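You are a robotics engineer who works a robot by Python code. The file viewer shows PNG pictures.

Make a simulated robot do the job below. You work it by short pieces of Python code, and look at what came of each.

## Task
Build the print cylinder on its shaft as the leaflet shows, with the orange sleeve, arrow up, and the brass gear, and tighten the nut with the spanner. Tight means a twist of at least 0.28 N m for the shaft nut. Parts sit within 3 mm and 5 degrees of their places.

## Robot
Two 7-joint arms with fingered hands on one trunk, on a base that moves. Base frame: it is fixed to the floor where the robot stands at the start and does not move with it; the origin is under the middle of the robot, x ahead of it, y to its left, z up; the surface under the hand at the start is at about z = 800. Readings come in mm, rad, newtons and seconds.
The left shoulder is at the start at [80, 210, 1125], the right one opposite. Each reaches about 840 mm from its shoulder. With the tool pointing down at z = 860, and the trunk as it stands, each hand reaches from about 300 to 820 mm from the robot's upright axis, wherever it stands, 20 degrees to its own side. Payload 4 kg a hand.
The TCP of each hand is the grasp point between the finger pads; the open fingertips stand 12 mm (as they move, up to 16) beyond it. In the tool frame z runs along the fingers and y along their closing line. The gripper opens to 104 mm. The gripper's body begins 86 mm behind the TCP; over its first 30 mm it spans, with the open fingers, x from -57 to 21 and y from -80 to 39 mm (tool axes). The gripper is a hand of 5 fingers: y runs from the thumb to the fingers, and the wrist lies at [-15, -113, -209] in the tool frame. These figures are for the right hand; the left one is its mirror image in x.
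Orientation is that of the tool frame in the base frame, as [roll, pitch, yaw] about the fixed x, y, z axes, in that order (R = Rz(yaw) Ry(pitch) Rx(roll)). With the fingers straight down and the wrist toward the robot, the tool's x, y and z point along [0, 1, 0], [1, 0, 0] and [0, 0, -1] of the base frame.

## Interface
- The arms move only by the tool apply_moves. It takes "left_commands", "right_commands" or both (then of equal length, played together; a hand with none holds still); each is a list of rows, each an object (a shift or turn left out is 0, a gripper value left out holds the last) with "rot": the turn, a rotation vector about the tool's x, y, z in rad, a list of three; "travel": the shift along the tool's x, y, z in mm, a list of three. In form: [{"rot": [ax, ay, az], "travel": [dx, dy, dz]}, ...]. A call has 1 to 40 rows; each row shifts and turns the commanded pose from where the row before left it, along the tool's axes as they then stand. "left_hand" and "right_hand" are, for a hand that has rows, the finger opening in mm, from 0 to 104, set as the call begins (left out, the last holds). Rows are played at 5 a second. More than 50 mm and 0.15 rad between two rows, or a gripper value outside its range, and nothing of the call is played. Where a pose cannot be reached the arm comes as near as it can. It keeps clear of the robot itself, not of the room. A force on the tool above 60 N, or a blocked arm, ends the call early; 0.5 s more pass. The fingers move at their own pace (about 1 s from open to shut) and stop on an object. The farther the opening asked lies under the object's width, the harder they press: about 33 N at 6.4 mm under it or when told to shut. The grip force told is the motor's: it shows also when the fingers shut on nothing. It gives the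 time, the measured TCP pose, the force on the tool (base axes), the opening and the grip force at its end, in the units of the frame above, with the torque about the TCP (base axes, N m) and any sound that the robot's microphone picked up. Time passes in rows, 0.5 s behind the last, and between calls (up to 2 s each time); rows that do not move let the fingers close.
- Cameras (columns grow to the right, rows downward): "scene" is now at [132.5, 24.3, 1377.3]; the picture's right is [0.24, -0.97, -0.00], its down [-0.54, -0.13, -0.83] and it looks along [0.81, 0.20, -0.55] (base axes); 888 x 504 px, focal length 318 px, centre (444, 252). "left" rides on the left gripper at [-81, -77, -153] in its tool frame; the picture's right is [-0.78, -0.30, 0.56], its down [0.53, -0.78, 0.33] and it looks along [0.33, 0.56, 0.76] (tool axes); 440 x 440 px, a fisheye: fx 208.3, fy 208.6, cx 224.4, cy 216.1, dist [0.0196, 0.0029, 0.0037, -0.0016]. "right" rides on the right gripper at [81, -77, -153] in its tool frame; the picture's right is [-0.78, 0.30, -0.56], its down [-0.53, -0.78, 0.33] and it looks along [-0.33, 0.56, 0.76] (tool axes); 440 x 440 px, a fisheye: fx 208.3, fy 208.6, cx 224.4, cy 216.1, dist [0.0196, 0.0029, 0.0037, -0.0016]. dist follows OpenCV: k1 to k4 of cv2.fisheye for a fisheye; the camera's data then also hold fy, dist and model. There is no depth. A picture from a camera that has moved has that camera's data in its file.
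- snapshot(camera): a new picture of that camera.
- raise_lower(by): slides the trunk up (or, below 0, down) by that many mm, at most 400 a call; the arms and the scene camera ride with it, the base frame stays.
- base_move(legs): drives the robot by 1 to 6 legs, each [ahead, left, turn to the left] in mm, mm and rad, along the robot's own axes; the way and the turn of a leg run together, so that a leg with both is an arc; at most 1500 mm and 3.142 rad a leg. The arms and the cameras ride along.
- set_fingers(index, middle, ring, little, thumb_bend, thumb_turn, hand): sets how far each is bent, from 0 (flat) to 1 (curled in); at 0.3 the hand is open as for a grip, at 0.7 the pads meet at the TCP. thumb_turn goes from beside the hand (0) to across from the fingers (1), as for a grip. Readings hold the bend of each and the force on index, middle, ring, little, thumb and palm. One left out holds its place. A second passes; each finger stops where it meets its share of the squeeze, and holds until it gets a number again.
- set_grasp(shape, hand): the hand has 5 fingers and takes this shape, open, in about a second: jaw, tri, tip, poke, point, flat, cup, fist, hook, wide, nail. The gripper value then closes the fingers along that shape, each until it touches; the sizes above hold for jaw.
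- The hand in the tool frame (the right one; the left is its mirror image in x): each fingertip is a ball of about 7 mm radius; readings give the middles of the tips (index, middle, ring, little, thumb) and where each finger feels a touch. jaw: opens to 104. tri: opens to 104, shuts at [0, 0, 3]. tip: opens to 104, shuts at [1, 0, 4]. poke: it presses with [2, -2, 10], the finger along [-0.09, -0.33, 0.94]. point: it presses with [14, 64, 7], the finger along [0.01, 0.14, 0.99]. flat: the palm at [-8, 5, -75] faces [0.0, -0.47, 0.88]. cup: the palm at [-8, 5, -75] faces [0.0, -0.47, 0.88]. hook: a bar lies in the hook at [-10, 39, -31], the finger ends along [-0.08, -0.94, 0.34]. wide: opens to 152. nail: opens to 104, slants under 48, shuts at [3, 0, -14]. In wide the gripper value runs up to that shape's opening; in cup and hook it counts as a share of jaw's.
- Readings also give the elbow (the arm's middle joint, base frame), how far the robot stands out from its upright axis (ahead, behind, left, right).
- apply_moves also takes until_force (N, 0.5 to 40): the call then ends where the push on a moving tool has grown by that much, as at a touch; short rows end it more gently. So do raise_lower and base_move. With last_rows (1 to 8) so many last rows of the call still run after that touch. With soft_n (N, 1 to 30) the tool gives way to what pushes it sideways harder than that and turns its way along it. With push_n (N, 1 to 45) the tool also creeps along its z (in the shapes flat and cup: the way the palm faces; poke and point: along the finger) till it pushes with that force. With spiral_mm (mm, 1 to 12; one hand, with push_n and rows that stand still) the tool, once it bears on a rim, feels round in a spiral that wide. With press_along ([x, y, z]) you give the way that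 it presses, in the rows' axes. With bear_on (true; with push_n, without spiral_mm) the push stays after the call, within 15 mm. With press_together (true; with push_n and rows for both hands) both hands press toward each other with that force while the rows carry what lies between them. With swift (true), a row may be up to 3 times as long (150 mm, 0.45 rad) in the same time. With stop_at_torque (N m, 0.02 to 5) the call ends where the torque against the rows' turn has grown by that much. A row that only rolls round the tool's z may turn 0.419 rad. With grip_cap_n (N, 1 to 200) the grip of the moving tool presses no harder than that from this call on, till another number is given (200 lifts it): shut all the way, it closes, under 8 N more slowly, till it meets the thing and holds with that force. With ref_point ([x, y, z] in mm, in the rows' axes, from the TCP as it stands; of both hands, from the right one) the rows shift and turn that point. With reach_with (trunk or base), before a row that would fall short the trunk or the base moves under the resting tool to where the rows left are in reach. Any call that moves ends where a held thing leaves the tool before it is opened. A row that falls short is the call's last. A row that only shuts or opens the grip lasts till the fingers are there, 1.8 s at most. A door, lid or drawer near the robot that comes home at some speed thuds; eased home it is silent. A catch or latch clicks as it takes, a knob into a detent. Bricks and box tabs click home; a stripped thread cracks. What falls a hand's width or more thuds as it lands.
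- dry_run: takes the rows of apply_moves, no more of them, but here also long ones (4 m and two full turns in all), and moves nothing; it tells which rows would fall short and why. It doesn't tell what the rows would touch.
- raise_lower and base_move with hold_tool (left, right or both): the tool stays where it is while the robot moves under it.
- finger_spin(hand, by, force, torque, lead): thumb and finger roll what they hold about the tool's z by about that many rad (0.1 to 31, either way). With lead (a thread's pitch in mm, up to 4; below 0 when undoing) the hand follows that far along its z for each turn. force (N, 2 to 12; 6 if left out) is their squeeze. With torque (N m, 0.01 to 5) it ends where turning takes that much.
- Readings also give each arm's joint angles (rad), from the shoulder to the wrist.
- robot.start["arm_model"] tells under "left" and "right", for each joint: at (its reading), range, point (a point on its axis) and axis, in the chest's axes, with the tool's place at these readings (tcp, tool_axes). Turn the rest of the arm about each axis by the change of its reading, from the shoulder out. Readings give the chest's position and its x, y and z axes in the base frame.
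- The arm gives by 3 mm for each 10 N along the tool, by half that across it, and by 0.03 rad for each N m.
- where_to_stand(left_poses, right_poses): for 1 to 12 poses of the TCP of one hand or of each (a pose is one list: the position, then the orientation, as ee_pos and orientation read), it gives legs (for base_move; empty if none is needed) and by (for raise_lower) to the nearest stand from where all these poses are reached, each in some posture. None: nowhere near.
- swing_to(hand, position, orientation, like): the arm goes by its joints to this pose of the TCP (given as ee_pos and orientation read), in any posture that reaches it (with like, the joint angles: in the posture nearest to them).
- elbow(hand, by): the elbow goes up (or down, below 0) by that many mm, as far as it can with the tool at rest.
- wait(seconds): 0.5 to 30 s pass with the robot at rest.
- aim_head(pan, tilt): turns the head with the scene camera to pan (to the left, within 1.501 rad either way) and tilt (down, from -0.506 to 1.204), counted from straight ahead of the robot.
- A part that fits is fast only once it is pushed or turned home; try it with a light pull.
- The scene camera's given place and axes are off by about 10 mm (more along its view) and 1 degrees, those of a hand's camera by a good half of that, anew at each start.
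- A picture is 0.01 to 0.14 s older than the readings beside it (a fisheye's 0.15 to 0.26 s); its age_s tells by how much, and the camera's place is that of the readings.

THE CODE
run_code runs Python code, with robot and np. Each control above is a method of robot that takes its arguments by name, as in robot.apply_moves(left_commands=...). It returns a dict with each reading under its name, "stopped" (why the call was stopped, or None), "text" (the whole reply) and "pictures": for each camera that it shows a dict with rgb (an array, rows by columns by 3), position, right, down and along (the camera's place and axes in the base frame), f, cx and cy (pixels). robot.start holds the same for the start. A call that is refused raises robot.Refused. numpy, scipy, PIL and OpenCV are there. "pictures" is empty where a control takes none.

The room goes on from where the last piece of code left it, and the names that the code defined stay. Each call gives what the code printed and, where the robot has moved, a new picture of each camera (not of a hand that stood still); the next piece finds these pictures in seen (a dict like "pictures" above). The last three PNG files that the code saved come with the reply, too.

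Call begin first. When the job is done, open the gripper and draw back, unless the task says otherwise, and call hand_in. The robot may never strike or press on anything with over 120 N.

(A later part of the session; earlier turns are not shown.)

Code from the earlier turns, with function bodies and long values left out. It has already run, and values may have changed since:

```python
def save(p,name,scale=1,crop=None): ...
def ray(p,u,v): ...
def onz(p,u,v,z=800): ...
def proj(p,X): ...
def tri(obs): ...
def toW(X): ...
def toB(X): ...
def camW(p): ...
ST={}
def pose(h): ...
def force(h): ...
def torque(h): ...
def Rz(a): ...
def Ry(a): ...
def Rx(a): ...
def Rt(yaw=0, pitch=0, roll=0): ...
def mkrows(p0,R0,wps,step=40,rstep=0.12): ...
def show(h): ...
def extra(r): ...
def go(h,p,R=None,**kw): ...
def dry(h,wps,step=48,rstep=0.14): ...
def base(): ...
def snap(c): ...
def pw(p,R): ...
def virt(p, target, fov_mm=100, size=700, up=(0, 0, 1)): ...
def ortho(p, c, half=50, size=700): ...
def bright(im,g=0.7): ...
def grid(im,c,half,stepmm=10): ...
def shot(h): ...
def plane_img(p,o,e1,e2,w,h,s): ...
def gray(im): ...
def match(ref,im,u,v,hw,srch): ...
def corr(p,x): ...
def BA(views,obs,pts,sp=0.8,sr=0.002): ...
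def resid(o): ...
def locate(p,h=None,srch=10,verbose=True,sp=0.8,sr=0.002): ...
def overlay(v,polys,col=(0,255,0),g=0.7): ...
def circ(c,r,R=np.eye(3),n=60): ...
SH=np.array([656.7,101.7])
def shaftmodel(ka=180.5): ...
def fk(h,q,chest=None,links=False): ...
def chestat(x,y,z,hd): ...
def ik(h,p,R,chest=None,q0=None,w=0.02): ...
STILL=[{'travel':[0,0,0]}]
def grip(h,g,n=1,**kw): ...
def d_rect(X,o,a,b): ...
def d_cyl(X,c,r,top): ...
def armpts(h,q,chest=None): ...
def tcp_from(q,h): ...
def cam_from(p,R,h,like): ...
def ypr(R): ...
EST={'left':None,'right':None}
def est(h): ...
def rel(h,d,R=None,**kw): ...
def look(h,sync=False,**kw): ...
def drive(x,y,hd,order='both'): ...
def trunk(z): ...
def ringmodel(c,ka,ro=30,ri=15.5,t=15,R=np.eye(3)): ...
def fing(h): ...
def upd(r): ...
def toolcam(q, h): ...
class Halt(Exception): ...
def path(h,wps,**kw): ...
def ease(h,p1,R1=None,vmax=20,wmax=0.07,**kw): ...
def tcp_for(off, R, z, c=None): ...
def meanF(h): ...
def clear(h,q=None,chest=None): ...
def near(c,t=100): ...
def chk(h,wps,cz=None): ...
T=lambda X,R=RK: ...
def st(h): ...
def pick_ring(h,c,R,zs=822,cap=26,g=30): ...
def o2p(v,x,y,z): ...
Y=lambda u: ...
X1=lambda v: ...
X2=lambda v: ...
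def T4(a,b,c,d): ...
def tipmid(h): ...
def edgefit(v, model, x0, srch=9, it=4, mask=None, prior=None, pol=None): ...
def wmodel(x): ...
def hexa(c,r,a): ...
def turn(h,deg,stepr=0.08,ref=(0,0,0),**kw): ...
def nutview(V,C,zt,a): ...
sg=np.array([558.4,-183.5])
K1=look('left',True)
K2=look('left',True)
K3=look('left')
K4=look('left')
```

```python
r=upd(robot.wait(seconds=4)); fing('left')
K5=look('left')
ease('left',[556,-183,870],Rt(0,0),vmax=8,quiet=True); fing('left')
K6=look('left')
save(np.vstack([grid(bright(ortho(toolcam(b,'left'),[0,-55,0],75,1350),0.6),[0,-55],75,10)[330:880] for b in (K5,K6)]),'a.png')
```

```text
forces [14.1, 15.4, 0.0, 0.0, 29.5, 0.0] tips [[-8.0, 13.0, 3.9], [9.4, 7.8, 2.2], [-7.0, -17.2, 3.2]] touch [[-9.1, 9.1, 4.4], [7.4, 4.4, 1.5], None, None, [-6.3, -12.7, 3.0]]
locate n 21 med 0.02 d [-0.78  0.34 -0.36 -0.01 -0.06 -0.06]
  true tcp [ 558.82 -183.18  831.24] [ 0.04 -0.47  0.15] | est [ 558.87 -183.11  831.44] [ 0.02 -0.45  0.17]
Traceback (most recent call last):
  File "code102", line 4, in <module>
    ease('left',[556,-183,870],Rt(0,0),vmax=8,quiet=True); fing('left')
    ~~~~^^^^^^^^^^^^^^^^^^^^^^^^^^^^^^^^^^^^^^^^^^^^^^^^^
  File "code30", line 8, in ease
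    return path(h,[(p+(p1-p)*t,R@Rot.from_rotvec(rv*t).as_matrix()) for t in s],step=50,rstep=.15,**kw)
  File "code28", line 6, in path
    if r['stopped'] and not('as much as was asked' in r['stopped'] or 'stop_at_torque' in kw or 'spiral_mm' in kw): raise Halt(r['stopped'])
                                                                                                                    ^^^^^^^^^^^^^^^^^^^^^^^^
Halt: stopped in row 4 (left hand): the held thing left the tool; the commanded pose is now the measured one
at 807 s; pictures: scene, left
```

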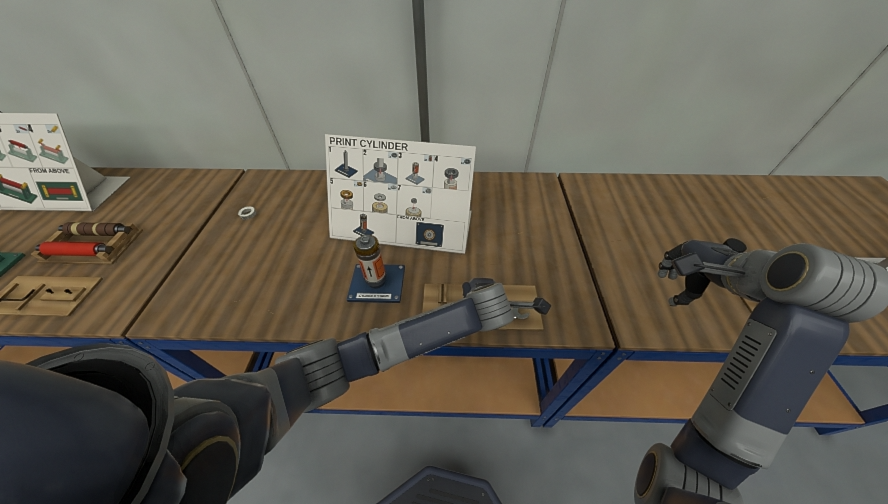

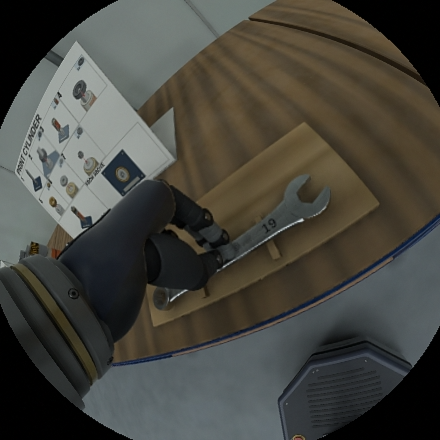

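```python
import inspect
show('left'); print(fing('left'))
```

```text
left p [ 558.5  -183.51  836.3 ] yaw,pitch,roll [ 0.01 -0.26  0.06] F [0.36 0.06 2.2 ] T [ 0.01 -0.   -0.04] gap 0.2 grip 24.5 stop: stopped in row 4 (left hand): the held thing left the tool; the commanded pose is now the measured one
  forces [0.0, 0.0, 0.1, 0.0, 0.0, 0.0] tips [[-8.2, -0.4, 2.6], [8.8, 7.4, 5.8], [3.0, 2.7, -0.1]] touch None
None
at 807 s; pictures: none, as the robot has not moved
```

```python
EST['left']=None
r=rel('left',[0,0,35],step=15)
r=grip('left',50,4,grip_cap_n=200)
show('left'); fing('left')
V=look('left')
c=[560,-183,821.8]
save(grid(bright(ortho(V,c,130,900),0.7),c,130,20),'a.png')
print(ST.keys())
```

```text
left p [ 560.5  -183.01  870.5 ] yaw,pitch,roll [ 0.01 -0.26 -0.06] F [-0.33  0.79 -0.2 ] T [-0.01  0.01 -0.01] gap 0.2 grip 30.2 stop: None
   > left joints allow a turn about the tool's z of: [2.793, -1.745]
left p [ 560.71 -182.94  870.3 ] yaw,pitch,roll [ 0.01 -0.26 -0.06] F [ 0.85 -0.03 -0.2 ] T [-0.02 -0.01 -0.02] gap 49.2 grip 0.2 stop: None
  forces [0.0, 0.0, 0.0, 0.1, 0.0, 0.0] tips [[-8.9, 32.2, 4.1], [8.7, 31.9, 4.0], [-0.4, -32.8, 3.3]] touch None
locate n 19 med 0.03 d [-0.49  0.28 -0.27 -0.05 -0.05 -0.02]
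  true tcp [ 558.8  -182.59  870.57] [-0.05 -0.3   0.09] | est [ 558.5  -183.51  871.3 ] [ 0.01 -0.26  0.06]
dict_keys(['stopped', 'text', 'time_s', 'left_ee_pos', 'left_orientation', 'left_ft_force', 'left_wrist_torque', 'left_finger_gap', 'left_finger_force', 'left_shape', 'left_bend', 'left_finger forces', 'left_fingertips', 'left_joint angles', 'left_elbow', 'right_ee_pos', 'right_orientation', 'right_ft_force', 'right_wrist_torque', 'right_finger_gap', 'right_finger_force', 'right_shape', 'right_bend', 'right_finger forces', 'right_fingertips', 'right_joint angles', 'right_elbow', 'trunk travel left (down, up)', 'robot x, y, heading', 'stands out', 'chest position', 'chest axes', 'head pan, tilt', 'left_mean force', 'right_mean force', "right joints allow a turn about the tool's z of", "left joints allow a turn about the tool's z of", 'stopped in row 10 (left hand)', 'stopped in row 5 (left hand)', 'stopped in row 7 (left hand)', 'stopped in row 8 (left hand)', 'stopped in row 12 (left hand)', 'stopped in row 10 (right hand)', 'stopped in row 9 (right hand)', 'stopped in row 26 (right hand)', 'stopped in row 9 (left hand)', 'stopped in row 14 (left hand)', 'stopped in row 18 (left hand)', 'stopped in row 15 (left hand)', 'right hand out of reach, approached as far as the arm can', 'fingers rolled', 'strokes', 'stopped in row 4 (left hand)'])
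at 810 s; pictures: scene, left, a.png
```

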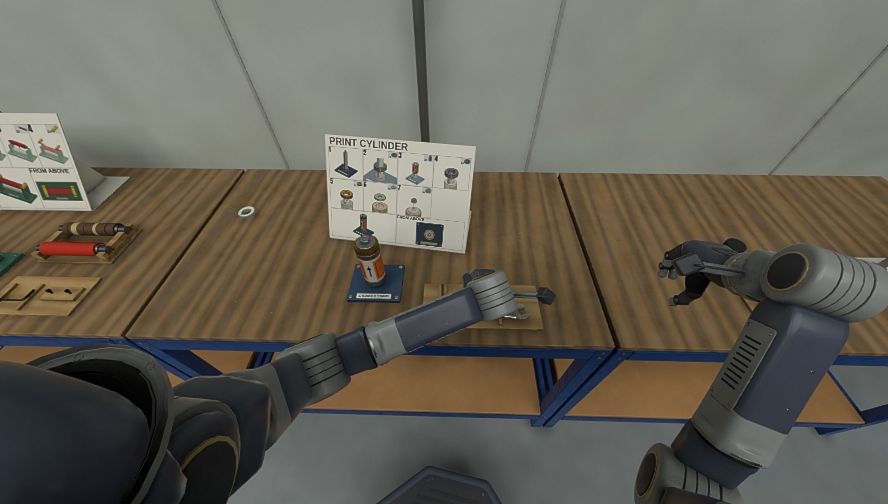

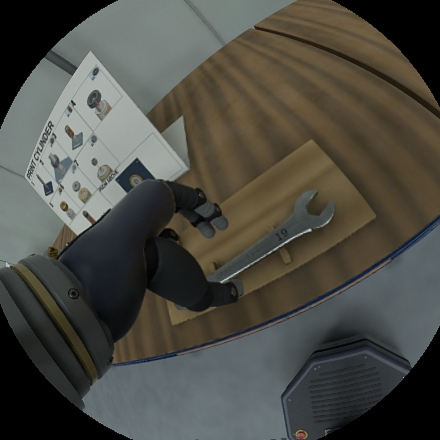

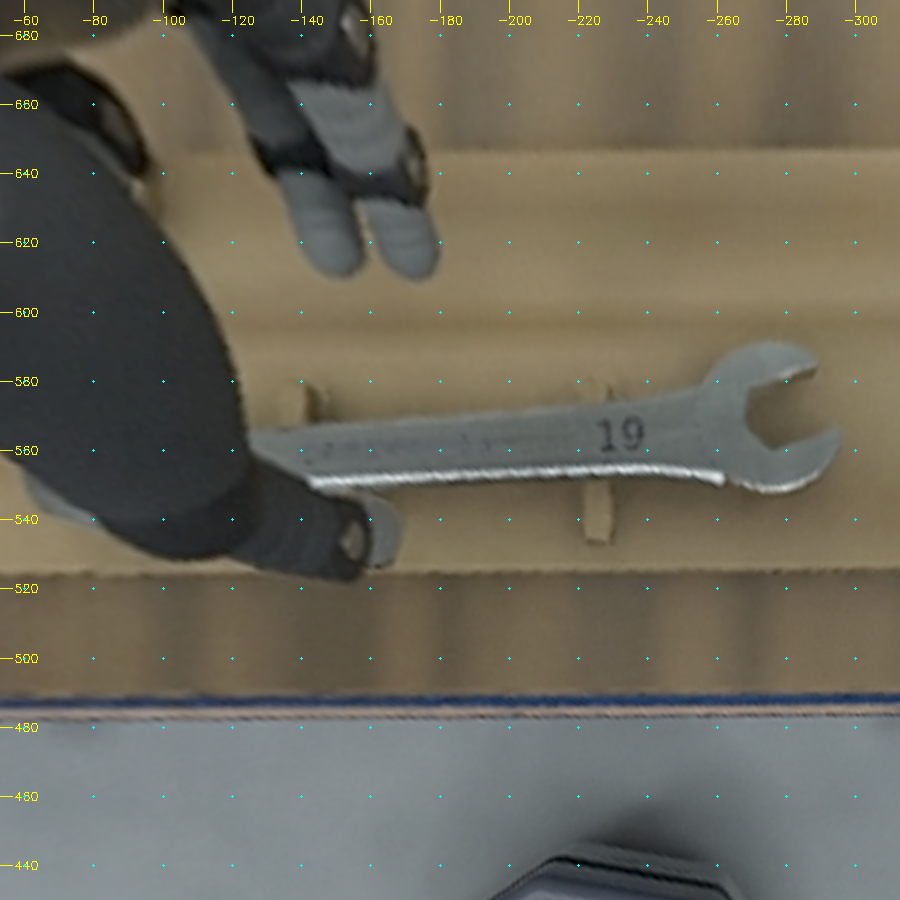

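```python
EST['left']=V['T']
R=Rt(3.4)
r=go('left',[561.3,-183,840],R,step=15,hand=36)
V=look('left',True)
r=go('left',[561.3,-183,826],R,step=7)
r=go('left',[561.3,-183,814],R,step=1.5,until_force=2.5)
fing('left')
V=look('left')
c=[560,-200,818]
save(grid(bright(ortho(V,c,70,900),0.7),c,70,10),'a.png')
```

```text
left p [ 561.86 -184.61  839.4 ] yaw,pitch,roll [ 3.56 -0.21  0.06] F [ 0.15  0.42 -0.2 ] T [-0.   -0.01  0.  ] gap 33.8 grip 0.0 stop: None
   > left joints allow a turn about the tool's z of: [2.618, -1.571]
locate n 21 med 0.05 d [-1.34 -0.15 -1.1   0.31  0.24  0.08]
  true tcp [ 562.46 -184.37  840.49] [ 3.22 -0.15 -0.13] | est [ 561.3 -183.   840. ] [ 3.4 -0.   0. ]
left p [ 561.71 -182.83  825.8 ] yaw,pitch,roll [3.51 0.38 0.06] F [-0.22 -0.21  0.  ] T [ 0.01  0.01 -0.02] gap 34.4 grip 0.0 stop: None
   > left joints allow a turn about the tool's z of: [2.618, -1.396]
left p [ 561.59 -182.12  820.  ] yaw,pitch,roll [3.51 0.26 0.06] F [ 0.3   0.42 -0.2 ] T [ 0.04  0.01 -0.02] gap 35.1 grip 0.1 stop: stopped in row 6 (left hand): the force on the tool changed by as much as was asked; the commanded pose now lies on the row's line, as far along as the tool got
   > left joints allow a turn about the tool's z of: [2.618, -1.396]
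   > stopped in row 6 (left hand): the force on the tool changed by as much as was asked; the commanded pose now lies on the row's line, as far along as the tool got
  forces [0.0, 0.1, 0.0, 0.0, 0.0, 0.1] tips [[-8.9, 24.7, 4.3], [9.4, 24.6, 3.8], [0.0, -25.7, 3.2]] touch None
locate n 21 med 0.02 d [ 0.22 -0.07 -0.58 -0.03 -0.07  0.06]
  true tcp [ 560.54 -182.28  821.06] [3.52 0.17 0.1 ] | est [ 561.59 -182.12  820.  ] [3.51 0.26 0.06]
at 814 s; pictures: scene, left, a.png
```

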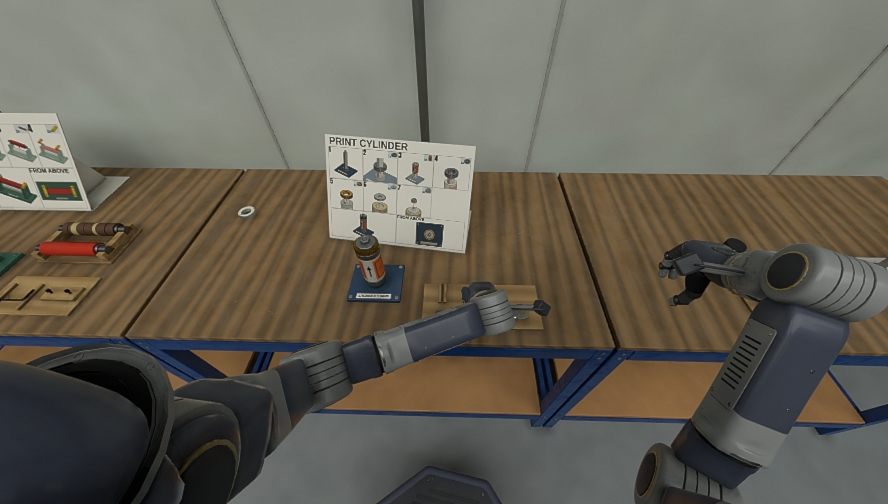

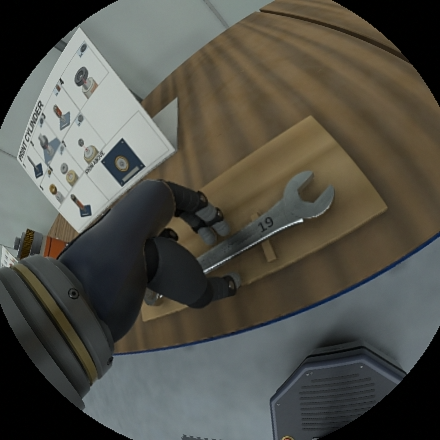

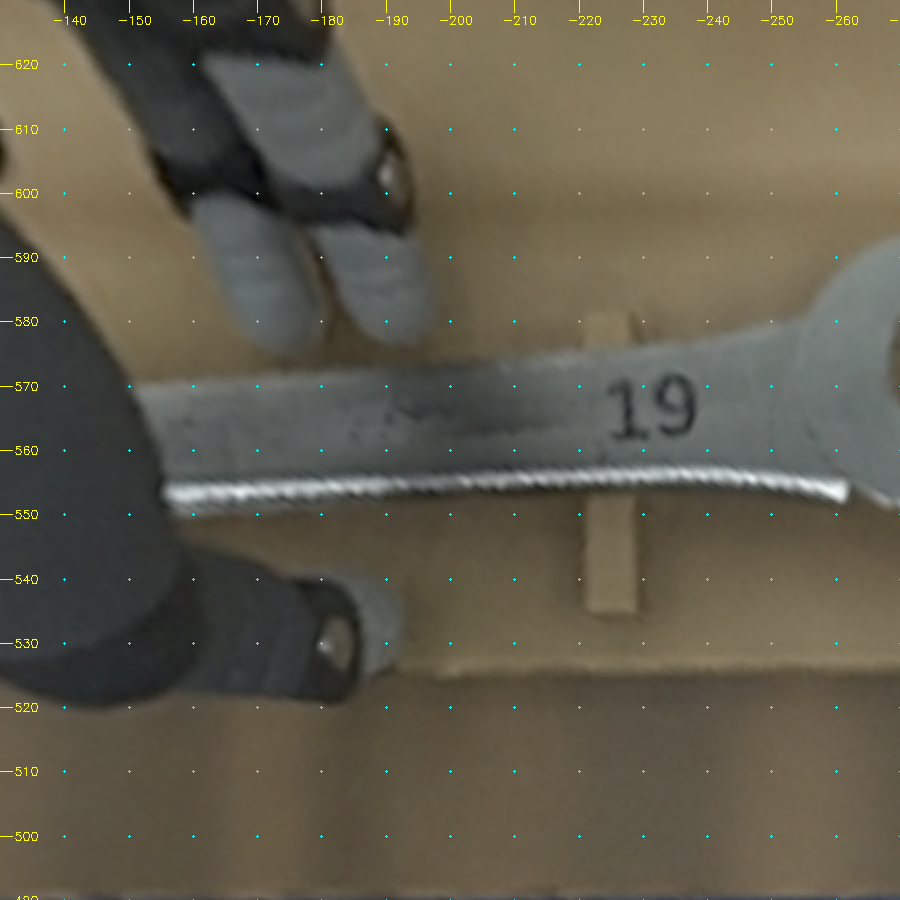

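```python
EST['left']=None
p0,_=pose('left'); print(p0)
for dz in range(4):
    r=robot.apply_moves(left_commands=[{'travel':[0,0,0.8]}]+STILL*3); upd(r)
    print(pose('left')[0],meanF('left'),ST['left_finger forces'])
    if meanF('left')[2]>1.5: break
V=look('left')
```

```text
[ 561.59 -182.12  820.  ]
[ 559.66 -182.84  820.5 ] [-0.02  0.17  1.31] [0.2, 0.0, 0.1, 0.0, 1.5, 0.0]
[ 560.22 -183.    820.4 ] [-0.69 -0.03  3.8 ] [0.7, 0.1, 0.0, 0.1, 2.8, 0.1]
locate n 21 med 0.02 d [ 0.26 -0.   -0.68 -0.03 -0.08  0.05]
  true tcp [ 560.53 -182.75  820.88] [3.45 0.17 0.02] | est [ 560.22 -183.    820.4 ] [ 3.51  0.26 -0.06]
at 815 s; pictures: scene
```

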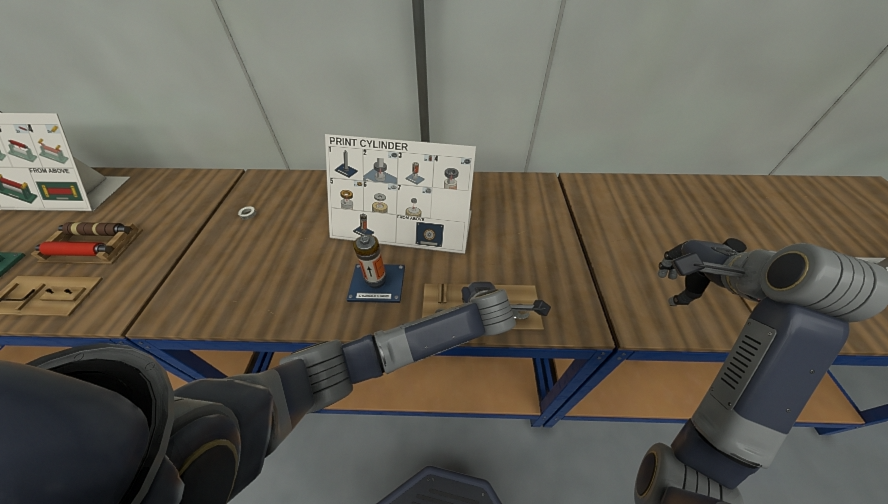

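```python
r=upd(robot.apply_moves(left_commands=[{'travel':[0,0,-1.3]}]+STILL*2))
print(pose('left')[0],meanF('left'))
for g in (24,19,15.5):
    r=grip('left',g,4)
    print(g,ST['left_finger_gap'],ST['left_finger_force'],meanF('left'),pose('left')[0]); fing('left')
```

```text
[ 559.87 -182.63  820.4 ] [-0.26  0.57  1.99]
24 13.4 0.1 [ 0.05 -0.07  1.03] [ 560.35 -183.29  820.  ]
  forces [1.4, 0.0, 0.0, 0.1, 0.1, 0.0] tips [[-8.4, 11.4, 2.9], [9.1, 12.9, 3.2], [0.5, -11.2, 2.0]] touch [[-7.2, 12.2, 2.6], None, None, None, None]
19 8.9 1.7 [0.15 0.04 0.27] [ 560.28 -183.21  820.1 ]
  forces [1.0, 0.7, 0.0, 0.1, 1.4, 0.1] tips [[-7.4, 12.4, 4.5], [9.2, 11.2, 3.2], [0.1, -7.9, 1.6]] touch [[-7.7, 12.3, 5.6], [8.0, 6.1, -0.9], None, None, [-1.3, -6.0, 5.7]]
15.5 14.9 0.1 [-0.02  0.17  0.09] [ 560.21 -183.14  820.5 ]
  forces [1.1, 0.3, 0.0, 0.1, 0.2, 0.0] tips [[-8.6, 16.2, 3.5], [8.8, 13.0, 2.9], [0.5, -10.2, 2.6]] touch [[-11.6, 16.3, 4.5], [7.8, 11.3, -3.4], None, None, None]
at 821 s; pictures: scene, left
```

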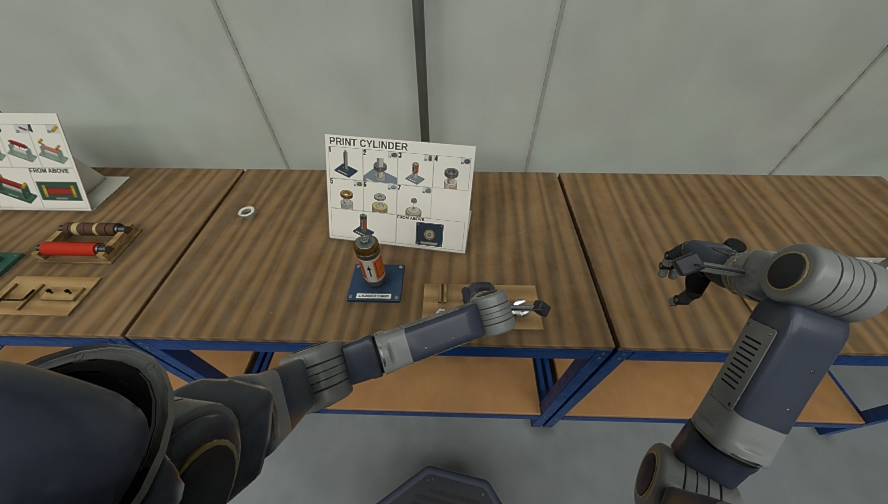

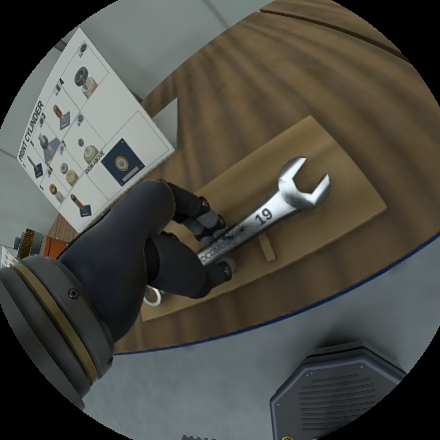

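```python
V=look('left')
v=virt(V,[561,-200,818],190,1000,up=(1,0,0))
save(bright(v['rgb'],0.7),'a.png')
S=snap('scene')
save(bright(virt(S,[561,-220,818],250,900)['rgb'],0.8),'b.png')
print(ST['left_bend'])
```

```text
locate n 21 med 0.03 d [ 0.32 -0.07 -0.64 -0.02 -0.08  0.06]
  true tcp [ 560.3  -182.45  820.63] [3.51 0.23 0.1 ] | est [ 560.21 -183.14  820.5 ] [3.51 0.21 0.06]
[0.63, 0.65, 1.0, 1.0, 0.65, 1.0]
at 821 s; pictures: a.png, b.png
```

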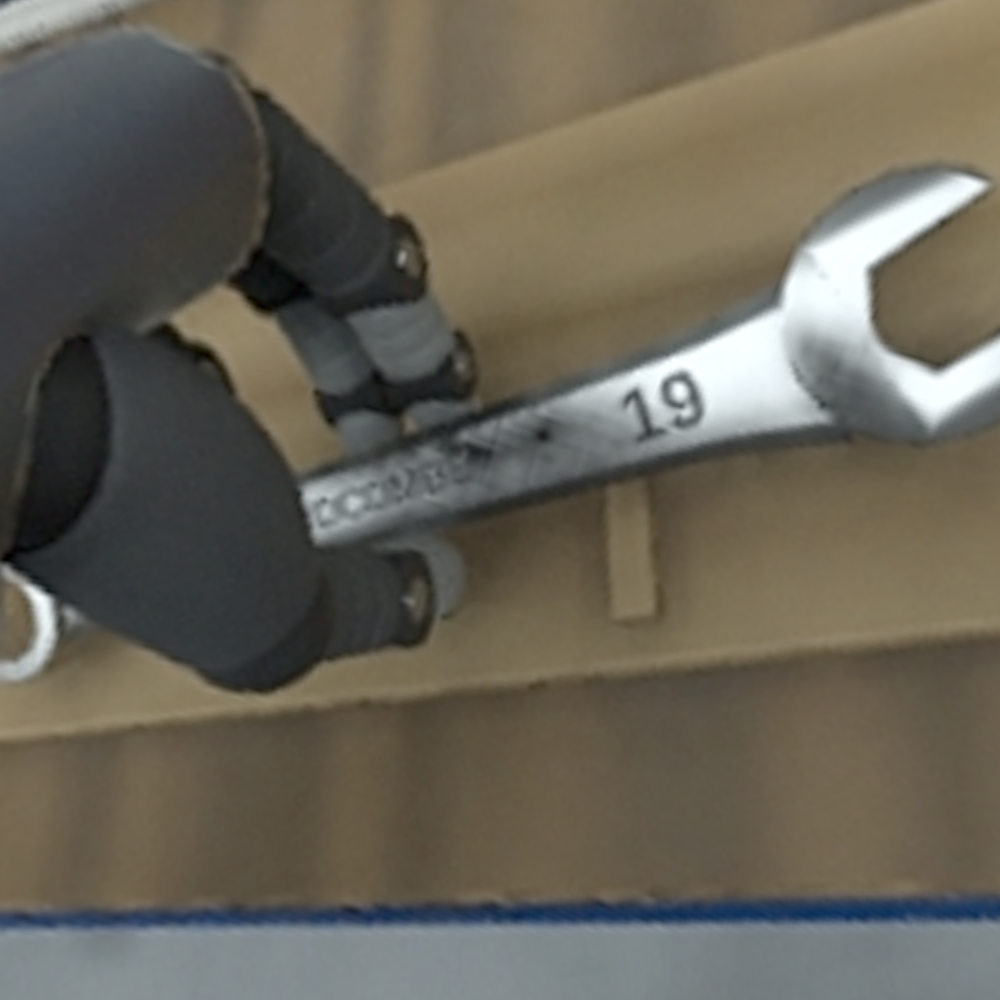

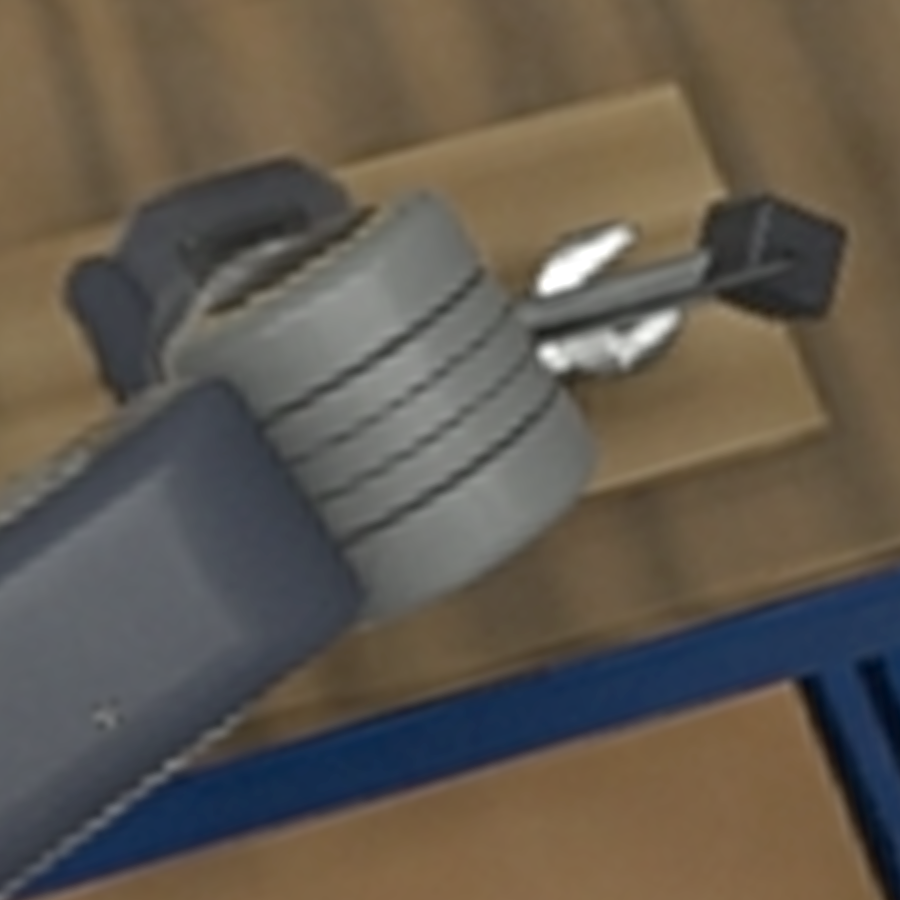

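```python
r=upd(robot.apply_moves(left_commands=[{'travel':[0,0,-1.5]}]+STILL*2))
print(pose('left')[0],meanF('left')); fing('left')
for g in (20,26,36):
    r=grip('left',g,3)
    print(g,ST['left_finger_gap'],ST['left_finger_force'],meanF('left'),pose('left')[0]); fing('left')
    print([l for l in r['text'].split('\n') if 'sound' in l.lower()])
V=look('left')
c=[560,-220,821.8]
save(grid(bright(ortho(V,c,85,900),0.7),c,85,10),'a.png')
```

```text
[ 559.39 -184.46  822.2 ] [-0.3  -0.17 -0.16]
  forces [0.4, 0.4, 0.0, 0.0, 0.3, 0.0] tips [[-8.3, 16.2, 2.9], [8.8, 13.0, 2.9], [0.5, -10.2, 2.6]] touch [[-9.2, 13.5, -4.4], [7.2, 10.2, -2.4], None, None, None]
20 19.7 0.0 [ 0.46  0.13 -0.56] [ 559.61 -184.39  822.4 ]
  forces [0.4, 0.4, 0.1, 0.1, 0.2, 0.1] tips [[-8.2, 18.0, 4.0], [8.4, 17.3, 2.9], [-0.1, -13.6, 2.7]] touch [[-8.9, 15.8, -2.8], [7.9, 11.8, -0.5], None, None, None]
[]
26 26.1 0.1 [ 0.39 -0.01 -0.25] [ 559.68 -184.33  822.6 ]
  forces [0.5, 0.0, 0.0, 0.0, 0.1, 0.1] tips [[-8.6, 19.3, 4.2], [8.3, 19.5, 4.0], [-0.3, -21.0, 2.4]] touch [[-9.7, 14.5, 4.1], None, None, None, None]
[]
36 35.6 0.0 [ 0.25 -0.01  0.07] [ 559.47 -184.39  822.5 ]
  forces [0.0, 0.1, 0.1, 0.0, 0.0, 0.1] tips [[-7.7, 25.4, 4.0], [7.9, 25.4, 4.4], [-0.1, -26.4, 4.6]] touch None
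[]
locate n 21 med 0.03 d [ 0.34  0.14 -1.02 -0.03 -0.02 -0.02]
  true tcp [ 560.32 -182.02  821.72] [3.52 0.27 0.12] | est [ 559.47 -184.39  822.5 ] [3.51 0.15 0.11]
at 825 s; pictures: scene, left, a.png
```

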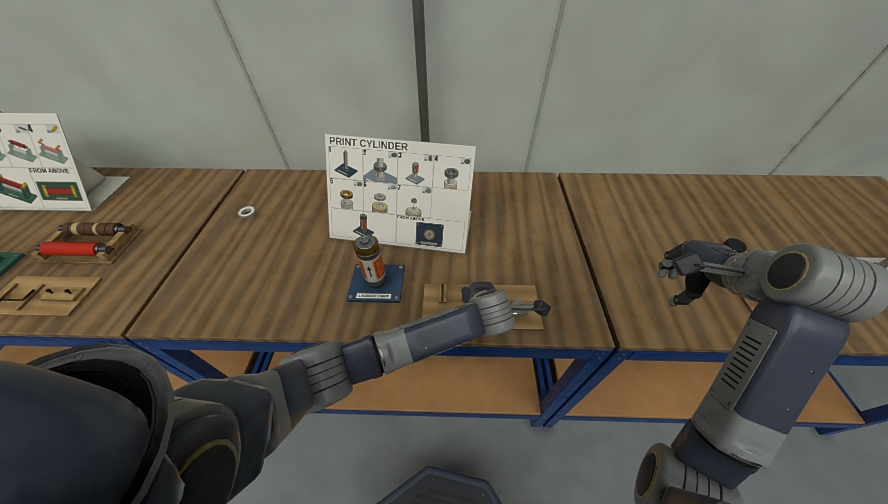

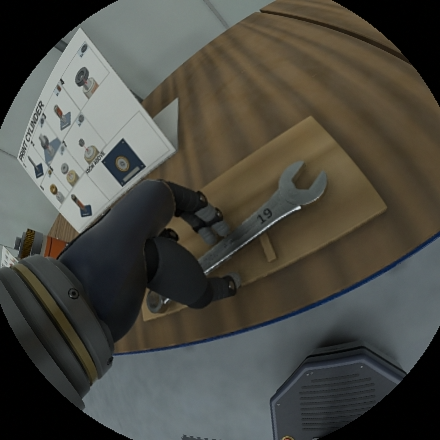

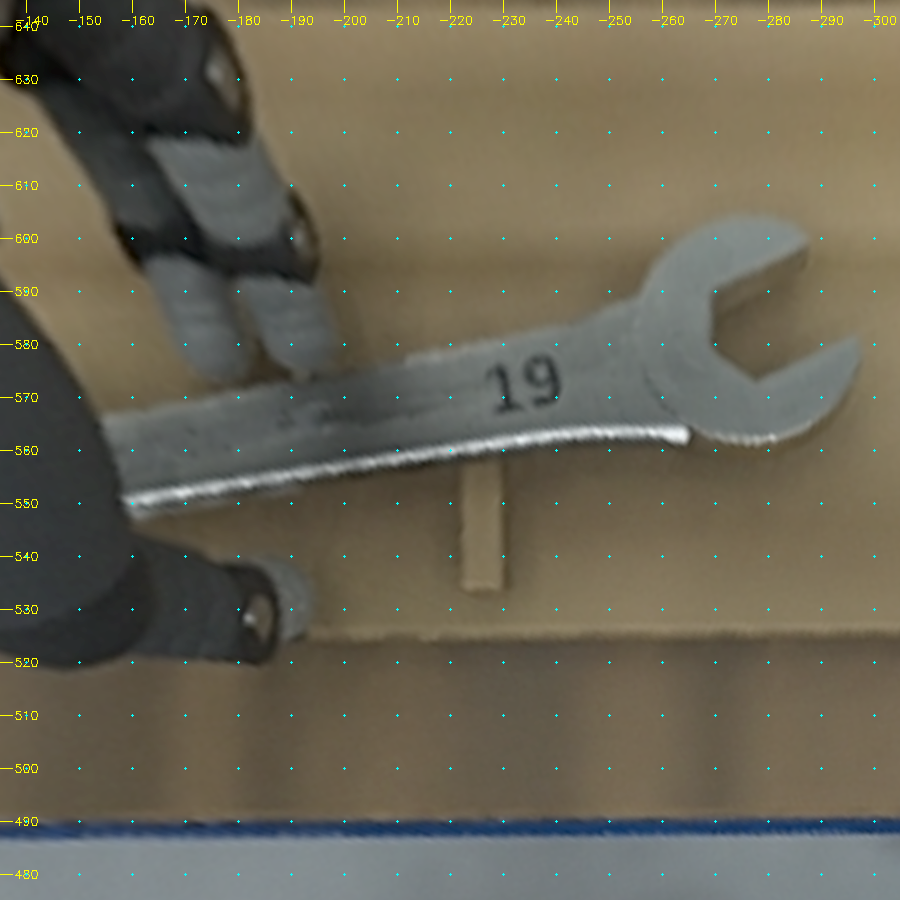

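```python
EST['left']=V['T']
r=rel('left',[0,0,20],step=10,quiet=True)
R=Rt(10.5)
c=np.array([562.3,-183,0]); ex=Rz(10.5)@np.array([1,0,0.])
p=c-25*ex+[0,0,841]
r=go('left',p,R,step=10,tail=2)
V=look('left',True)
p[2]=837.5
r=go('left',p,R,step=3,tail=1,quiet=True)
for k in range(14):
    r=upd(robot.apply_moves(left_commands=[{'travel':[0,0,0.6]}]+STILL*2))
    print(pose('left')[0],meanF('left'),ST['left_finger forces'][:2],ST['left_fingertips'][:2],ST.get('left_touch'))
    if sum(ST['left_finger forces'][:2])>1.5: break
V=look('left')
```

```text
left p [ 538.51 -189.39  841.8 ] yaw,pitch,roll [10.55  0.21  0.11] F [-0.63  0.09 -0.1 ] T [ 0.02 -0.02  0.  ] gap 35.6 grip 0.1 stop: None
   > left_mean force: [-0.35, 0.44, -0.2]
   > right_mean force: [-0.14, -0.13, -0.21]
   > left joints allow a turn about the tool's z of: [2.967, -1.571]
locate n 21 med 0.03 d [-0.23  0.34  0.04  0.09 -0.01  0.24]
  true tcp [ 537.75 -188.22  841.15] [10.46  0.15  0.15] | est [ 537.72 -187.56  841.  ] [10.5 -0.   0. ]
[ 537.76 -188.59  836.9 ] [0.11 0.24 0.08] [0.0, 0.0] [[-7.7, 25.4, 4.0], [7.9, 25.4, 4.4]] None
[ 537.18 -188.85  835.1 ] [-0.27 -0.25  0.04] [0.0, 0.0] [[-7.7, 25.4, 4.0], [7.9, 25.4, 4.4]] None
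[ 538.06 -188.03  834.6 ] [-0.13 -0.22 -0.18] [0.0, 0.0] [[-7.7, 25.4, 4.0], [7.9, 25.4, 4.4]] None
[ 538.13 -188.11  834.8 ] [0.04 0.15 0.06] [0.0, 0.1] [[-7.7, 25.4, 4.0], [7.9, 25.4, 4.4]] None
[ 537.91 -188.17  834.1 ] [ 0.15 -0.1   0.46] [0.7, 0.4] [[-7.7, 25.4, 4.0], [7.9, 25.4, 4.4]] [[-12.0, 25.5, 11.9], [13.5, 22.4, 11.6], None, None, None]
[ 537.7  -188.09  834.1 ] [0.38 0.72 1.1 ] [0.9, 0.1] [[-9.1, 24.4, 4.1], [7.9, 25.4, 4.4]] [[-11.8, 25.9, 12.1], None, None, None, None]
[ 537.62 -188.3   834.1 ] [ 0.5  -0.16  1.61] [1.2, 0.4] [[-8.0, 25.2, 4.2], [7.9, 25.4, 4.4]] [[-12.8, 26.5, 12.1], [13.4, 24.1, 11.8], None, None, None]
locate n 21 med 0.03 d [-1.32  0.14 -1.54  0.07 -0.14 -0.01]
  true tcp [ 537.87 -187.75  834.79] [10.56 -0.37 -0.24] | est [ 537.72 -187.56  837.5 ] [10.5 -0.   0. ]
at 833 s; pictures: scene, left
```

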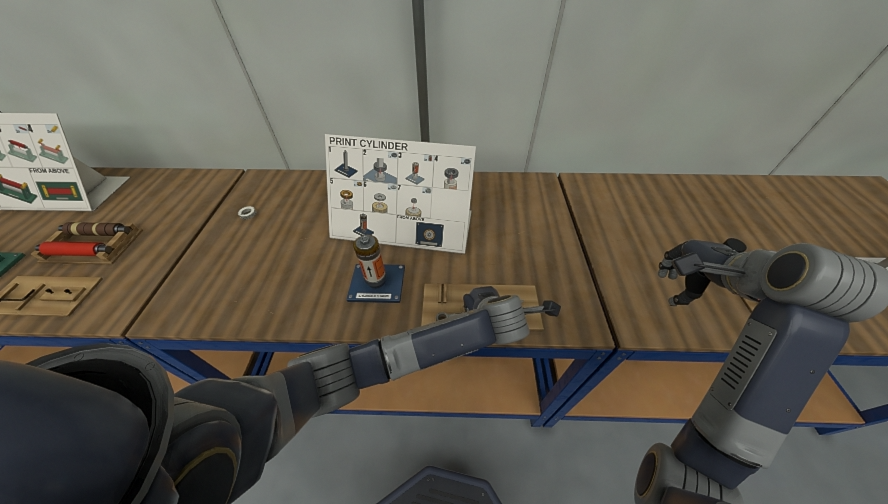

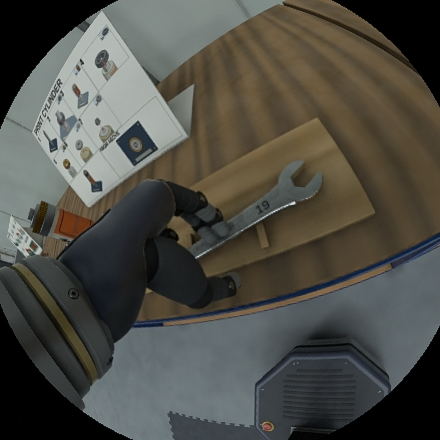

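```python
EST['left']=V['T']
r=rel('left',[0,0,6],step=6,quiet=True)
R=Rt(10.5)
r=go('left',[562.3,-183,841],R,step=10,tail=2,quiet=True)
V=look('left',True)
r=go('left',[562.3,-183,823.2],R,step=5,tail=2,quiet=True)
V=look('left',True)
c=[560,-220,821.8]
save(grid(bright(ortho(V,c,85,900),0.7),c,85,10),'a.png')
def rep(h='left'):
    print('t',ST['time_s'],'gap',ST[h+'_finger_gap'],'grip',ST[h+'_finger_force'],'F',meanF(h),'T',torque(h),'p',pose(h)[0]); fing(h)
rep()
```

```text
locate n 21 med 0.04 d [-0.16  1.69  0.09 -0.1   0.03 -0.01]
  true tcp [ 561.78 -182.86  839.57] [10.58 -0.14 -0.18] | est [ 562.3 -183.   841. ] [10.5 -0.   0. ]
locate n 21 med 0.02 d [-0.79  0.72 -0.65  0.07 -0.03 -0.06]
  true tcp [ 561.9  -182.62  823.86] [10.57 -0.05  0.34] | est [ 562.3 -183.   823.2] [10.5 -0.   0. ]
t 836.4 gap 35.3 grip 0.0 F [-0.04  0.   -0.03] T [0.02 0.01 0.02] p [ 563.18 -183.23  823.2 ]
  forces [0.0, 0.0, 0.0, 0.0, 0.0, 0.1] tips [[-8.7, 24.7, 4.3], [7.9, 25.4, 4.4], [-0.1, -26.4, 4.6]] touch None
at 836 s; pictures: scene, left, a.png
```

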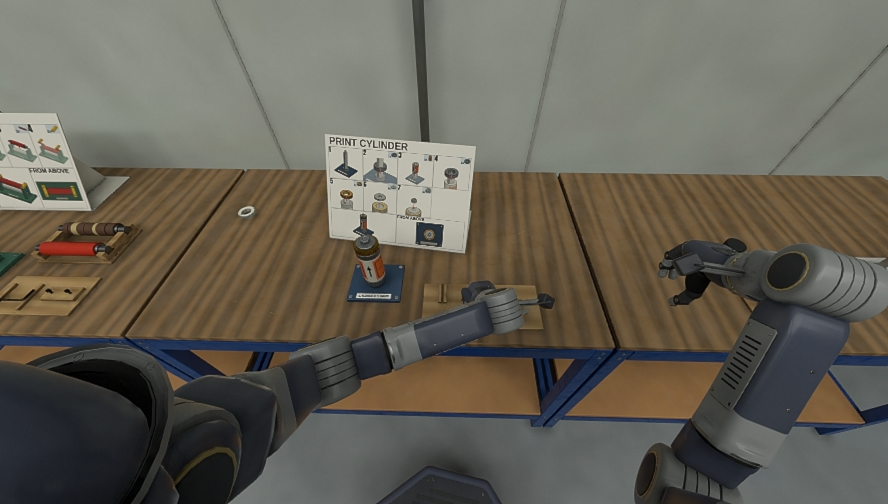

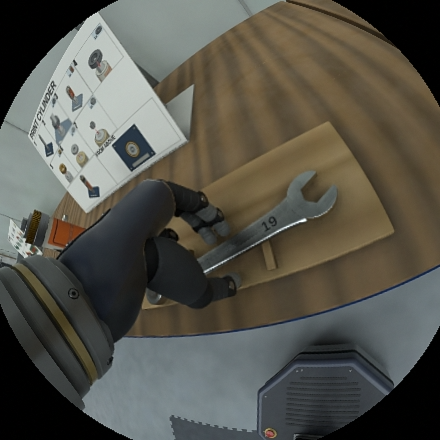

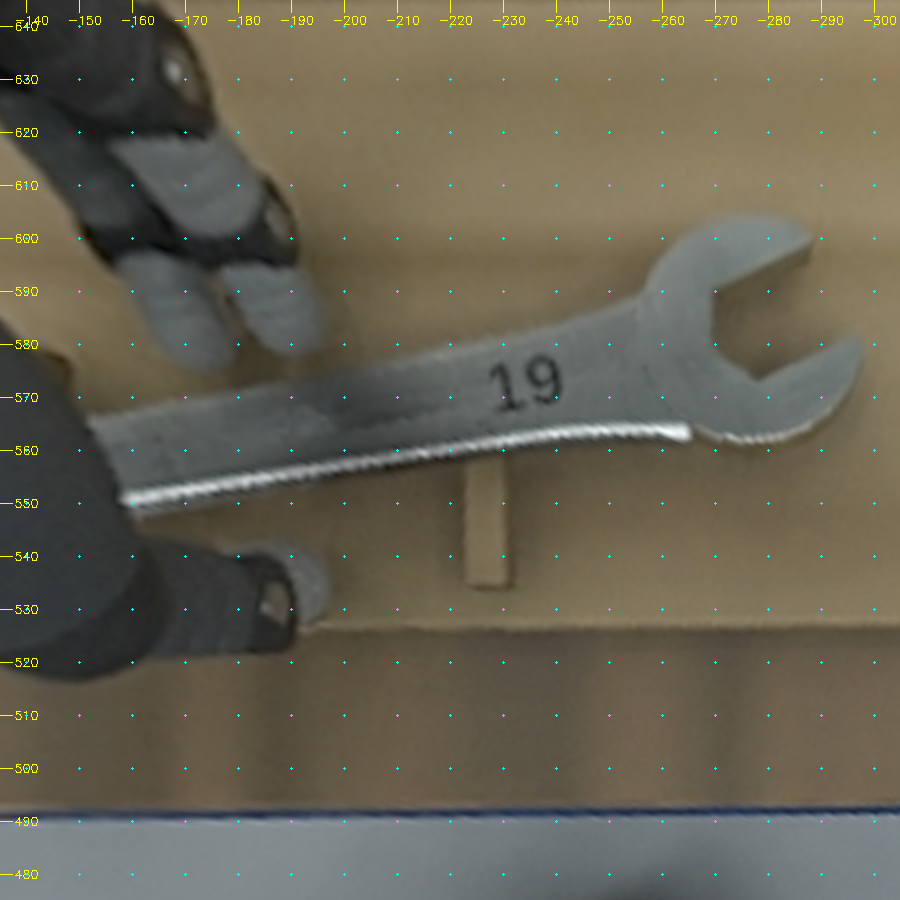

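```python
r=grip('left',0,10,grip_cap_n=6); rep()
r=grip('left',0,5); rep()
V=look('left')
save(grid(bright(ortho(V,c,85,900),0.7),c,85,10),'a.png')
```

```text
t 839.4 gap 14.9 grip 6.2 F [0.43 0.01 0.1 ] T [-0.05 -0.02  0.04] p [ 563.26 -183.02  823.4 ]
  forces [3.1, 2.8, 0.0, 0.0, 5.3, 0.0] tips [[-8.7, 14.4, 4.3], [8.3, 13.8, 4.0], [0.2, -16.8, 4.0]] touch [[-9.1, 8.4, 4.1], [7.7, 8.6, 3.8], None, None, [0.1, -11.3, 3.1]]
t 840.5 gap 14.9 grip 6.1 F [0.53 0.13 0.41] T [-0.02 -0.02  0.01] p [ 563.26 -183.02  823.4 ]
  forces [3.2, 2.9, 0.1, 0.1, 5.2, 0.0] tips [[-8.7, 14.4, 4.3], [8.3, 13.8, 4.0], [0.2, -16.8, 4.0]] touch [[-8.9, 8.7, 3.9], [8.2, 8.2, 3.2], None, None, [0.1, -10.4, 2.4]]
locate n 21 med 0.03 d [-0.79  0.69 -0.64  0.06 -0.02 -0.06]
  true tcp [ 562.07 -182.4   824.04] [10.6  -0.06  0.33] | est [ 561.9  -182.62  823.86] [10.57 -0.05  0.34]
at 841 s; pictures: scene, left, a.png
```

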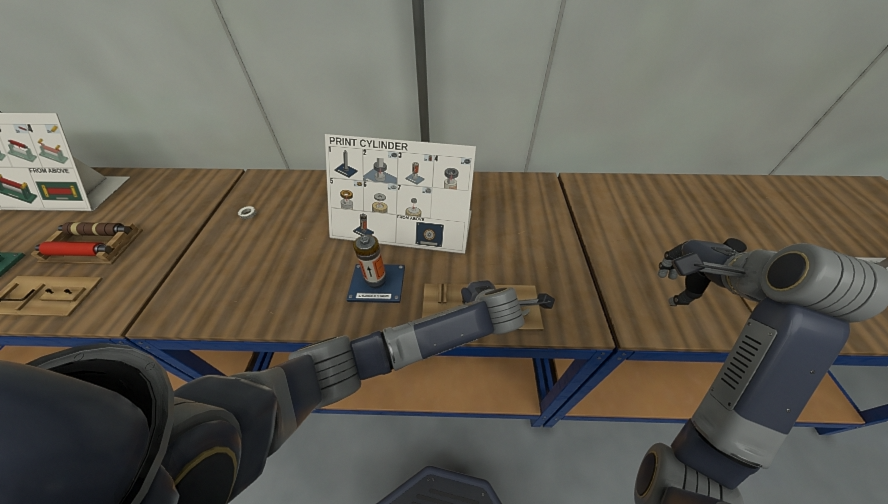

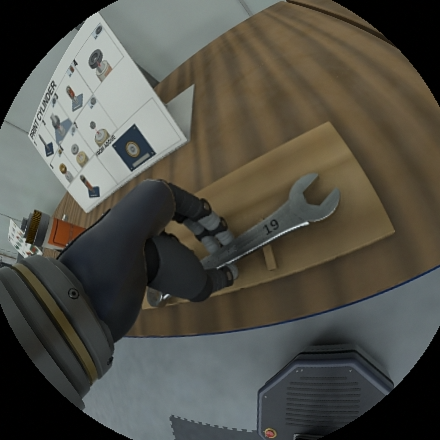

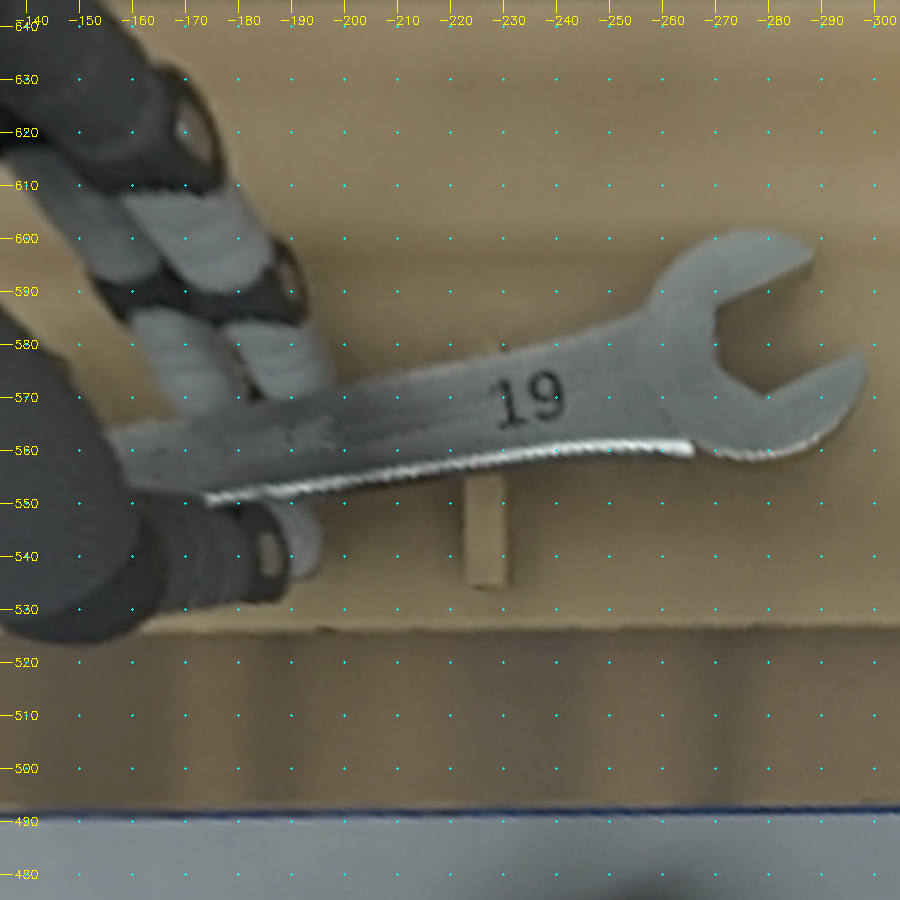

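```python
r=grip('left',0,4,grip_cap_n=10); rep()
r=upd(robot.apply_moves(left_commands=[{'travel':[0,0,-1.0]}]*4+STILL*3)); rep()
for k in range(3):
    r=upd(robot.wait(seconds=2)); rep()
V=look('left')
c2=[560,-220,V['T'][0][2]-2]
save(grid(bright(ortho(V,c2,85,900),0.7),c2,85,10),'a.png')
```

```text
t 841.4 gap 15.2 grip 9.6 F [0.66 0.18 0.19] T [-0.01 -0.01  0.02] p [ 563.26 -183.02  823.1 ]
  forces [6.3, 4.2, 0.0, 0.1, 10.2, 0.0] tips [[-8.8, 12.4, 3.5], [8.1, 13.3, 4.2], [0.2, -16.8, 4.0]] touch [[-8.2, 7.9, 3.7], [9.4, 7.3, 4.0], None, None, [0.1, -12.2, 2.7]]
t 842.9 gap 15.2 grip 9.9 F [-0.    0.22 -1.79] T [ 0.02 -0.01  0.  ] p [ 563.25 -183.16  826.1 ]
  forces [5.9, 4.3, 0.0, 0.0, 10.1, 0.0] tips [[-8.8, 12.4, 3.5], [8.1, 13.3, 4.2], [0.2, -16.8, 4.0]] touch [[-9.6, 7.7, 3.3], [8.2, 8.6, 2.9], None, None, [-0.5, -12.1, 3.9]]
t 844.9 gap 14.9 grip 10.2 F [ 0.12  0.1  -1.6 ] T [-0.01 -0.01  0.02] p [ 563.25 -183.16  826.1 ]
  forces [5.5, 4.0, 0.0, 0.1, 9.5, 0.0] tips [[-8.8, 12.4, 3.5], [8.1, 13.3, 4.2], [0.2, -16.8, 4.0]] touch [[-9.0, 7.3, 4.0], [9.3, 8.1, 4.5], None, None, [-0.3, -11.4, 3.2]]
t 846.9 gap 14.9 grip 10.2 F [ 0.01 -0.03 -1.58] T [ 0.03  0.01 -0.02] p [ 563.25 -183.16  826.1 ]
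  forces [5.5, 4.0, 0.1, 0.0, 9.6, 0.1] tips [[-8.8, 12.4, 3.5], [8.1, 13.3, 4.2], [0.2, -16.8, 4.0]] touch [[-10.3, 8.0, 5.1], [9.3, 8.1, 3.5], None, None, [0.7, -11.6, 3.9]]
t 848.9 gap 14.9 grip 10.3 F [-0.01  0.04 -1.7 ] T [ 0.01 -0.01  0.04] p [ 563.25 -183.16  826.1 ]
  forces [5.5, 4.1, 0.1, 0.0, 9.5, 0.0] tips [[-8.8, 12.4, 3.5], [8.1, 13.3, 4.2], [0.2, -16.8, 4.0]] touch [[-9.2, 8.0, 3.5], [9.4, 7.9, 4.0], None, None, [-0.4, -11.7, 2.9]]
locate n 21 med 0.03 d [-0.78 -0.05 -0.53  0.03 -0.06  0.01]
  true tcp [ 562.35 -183.01  827.18] [10.56 -0.02  0.36] | est [ 561.9  -182.62  823.86] [10.57 -0.05  0.34]
at 849 s; pictures: scene, left, a.png
```

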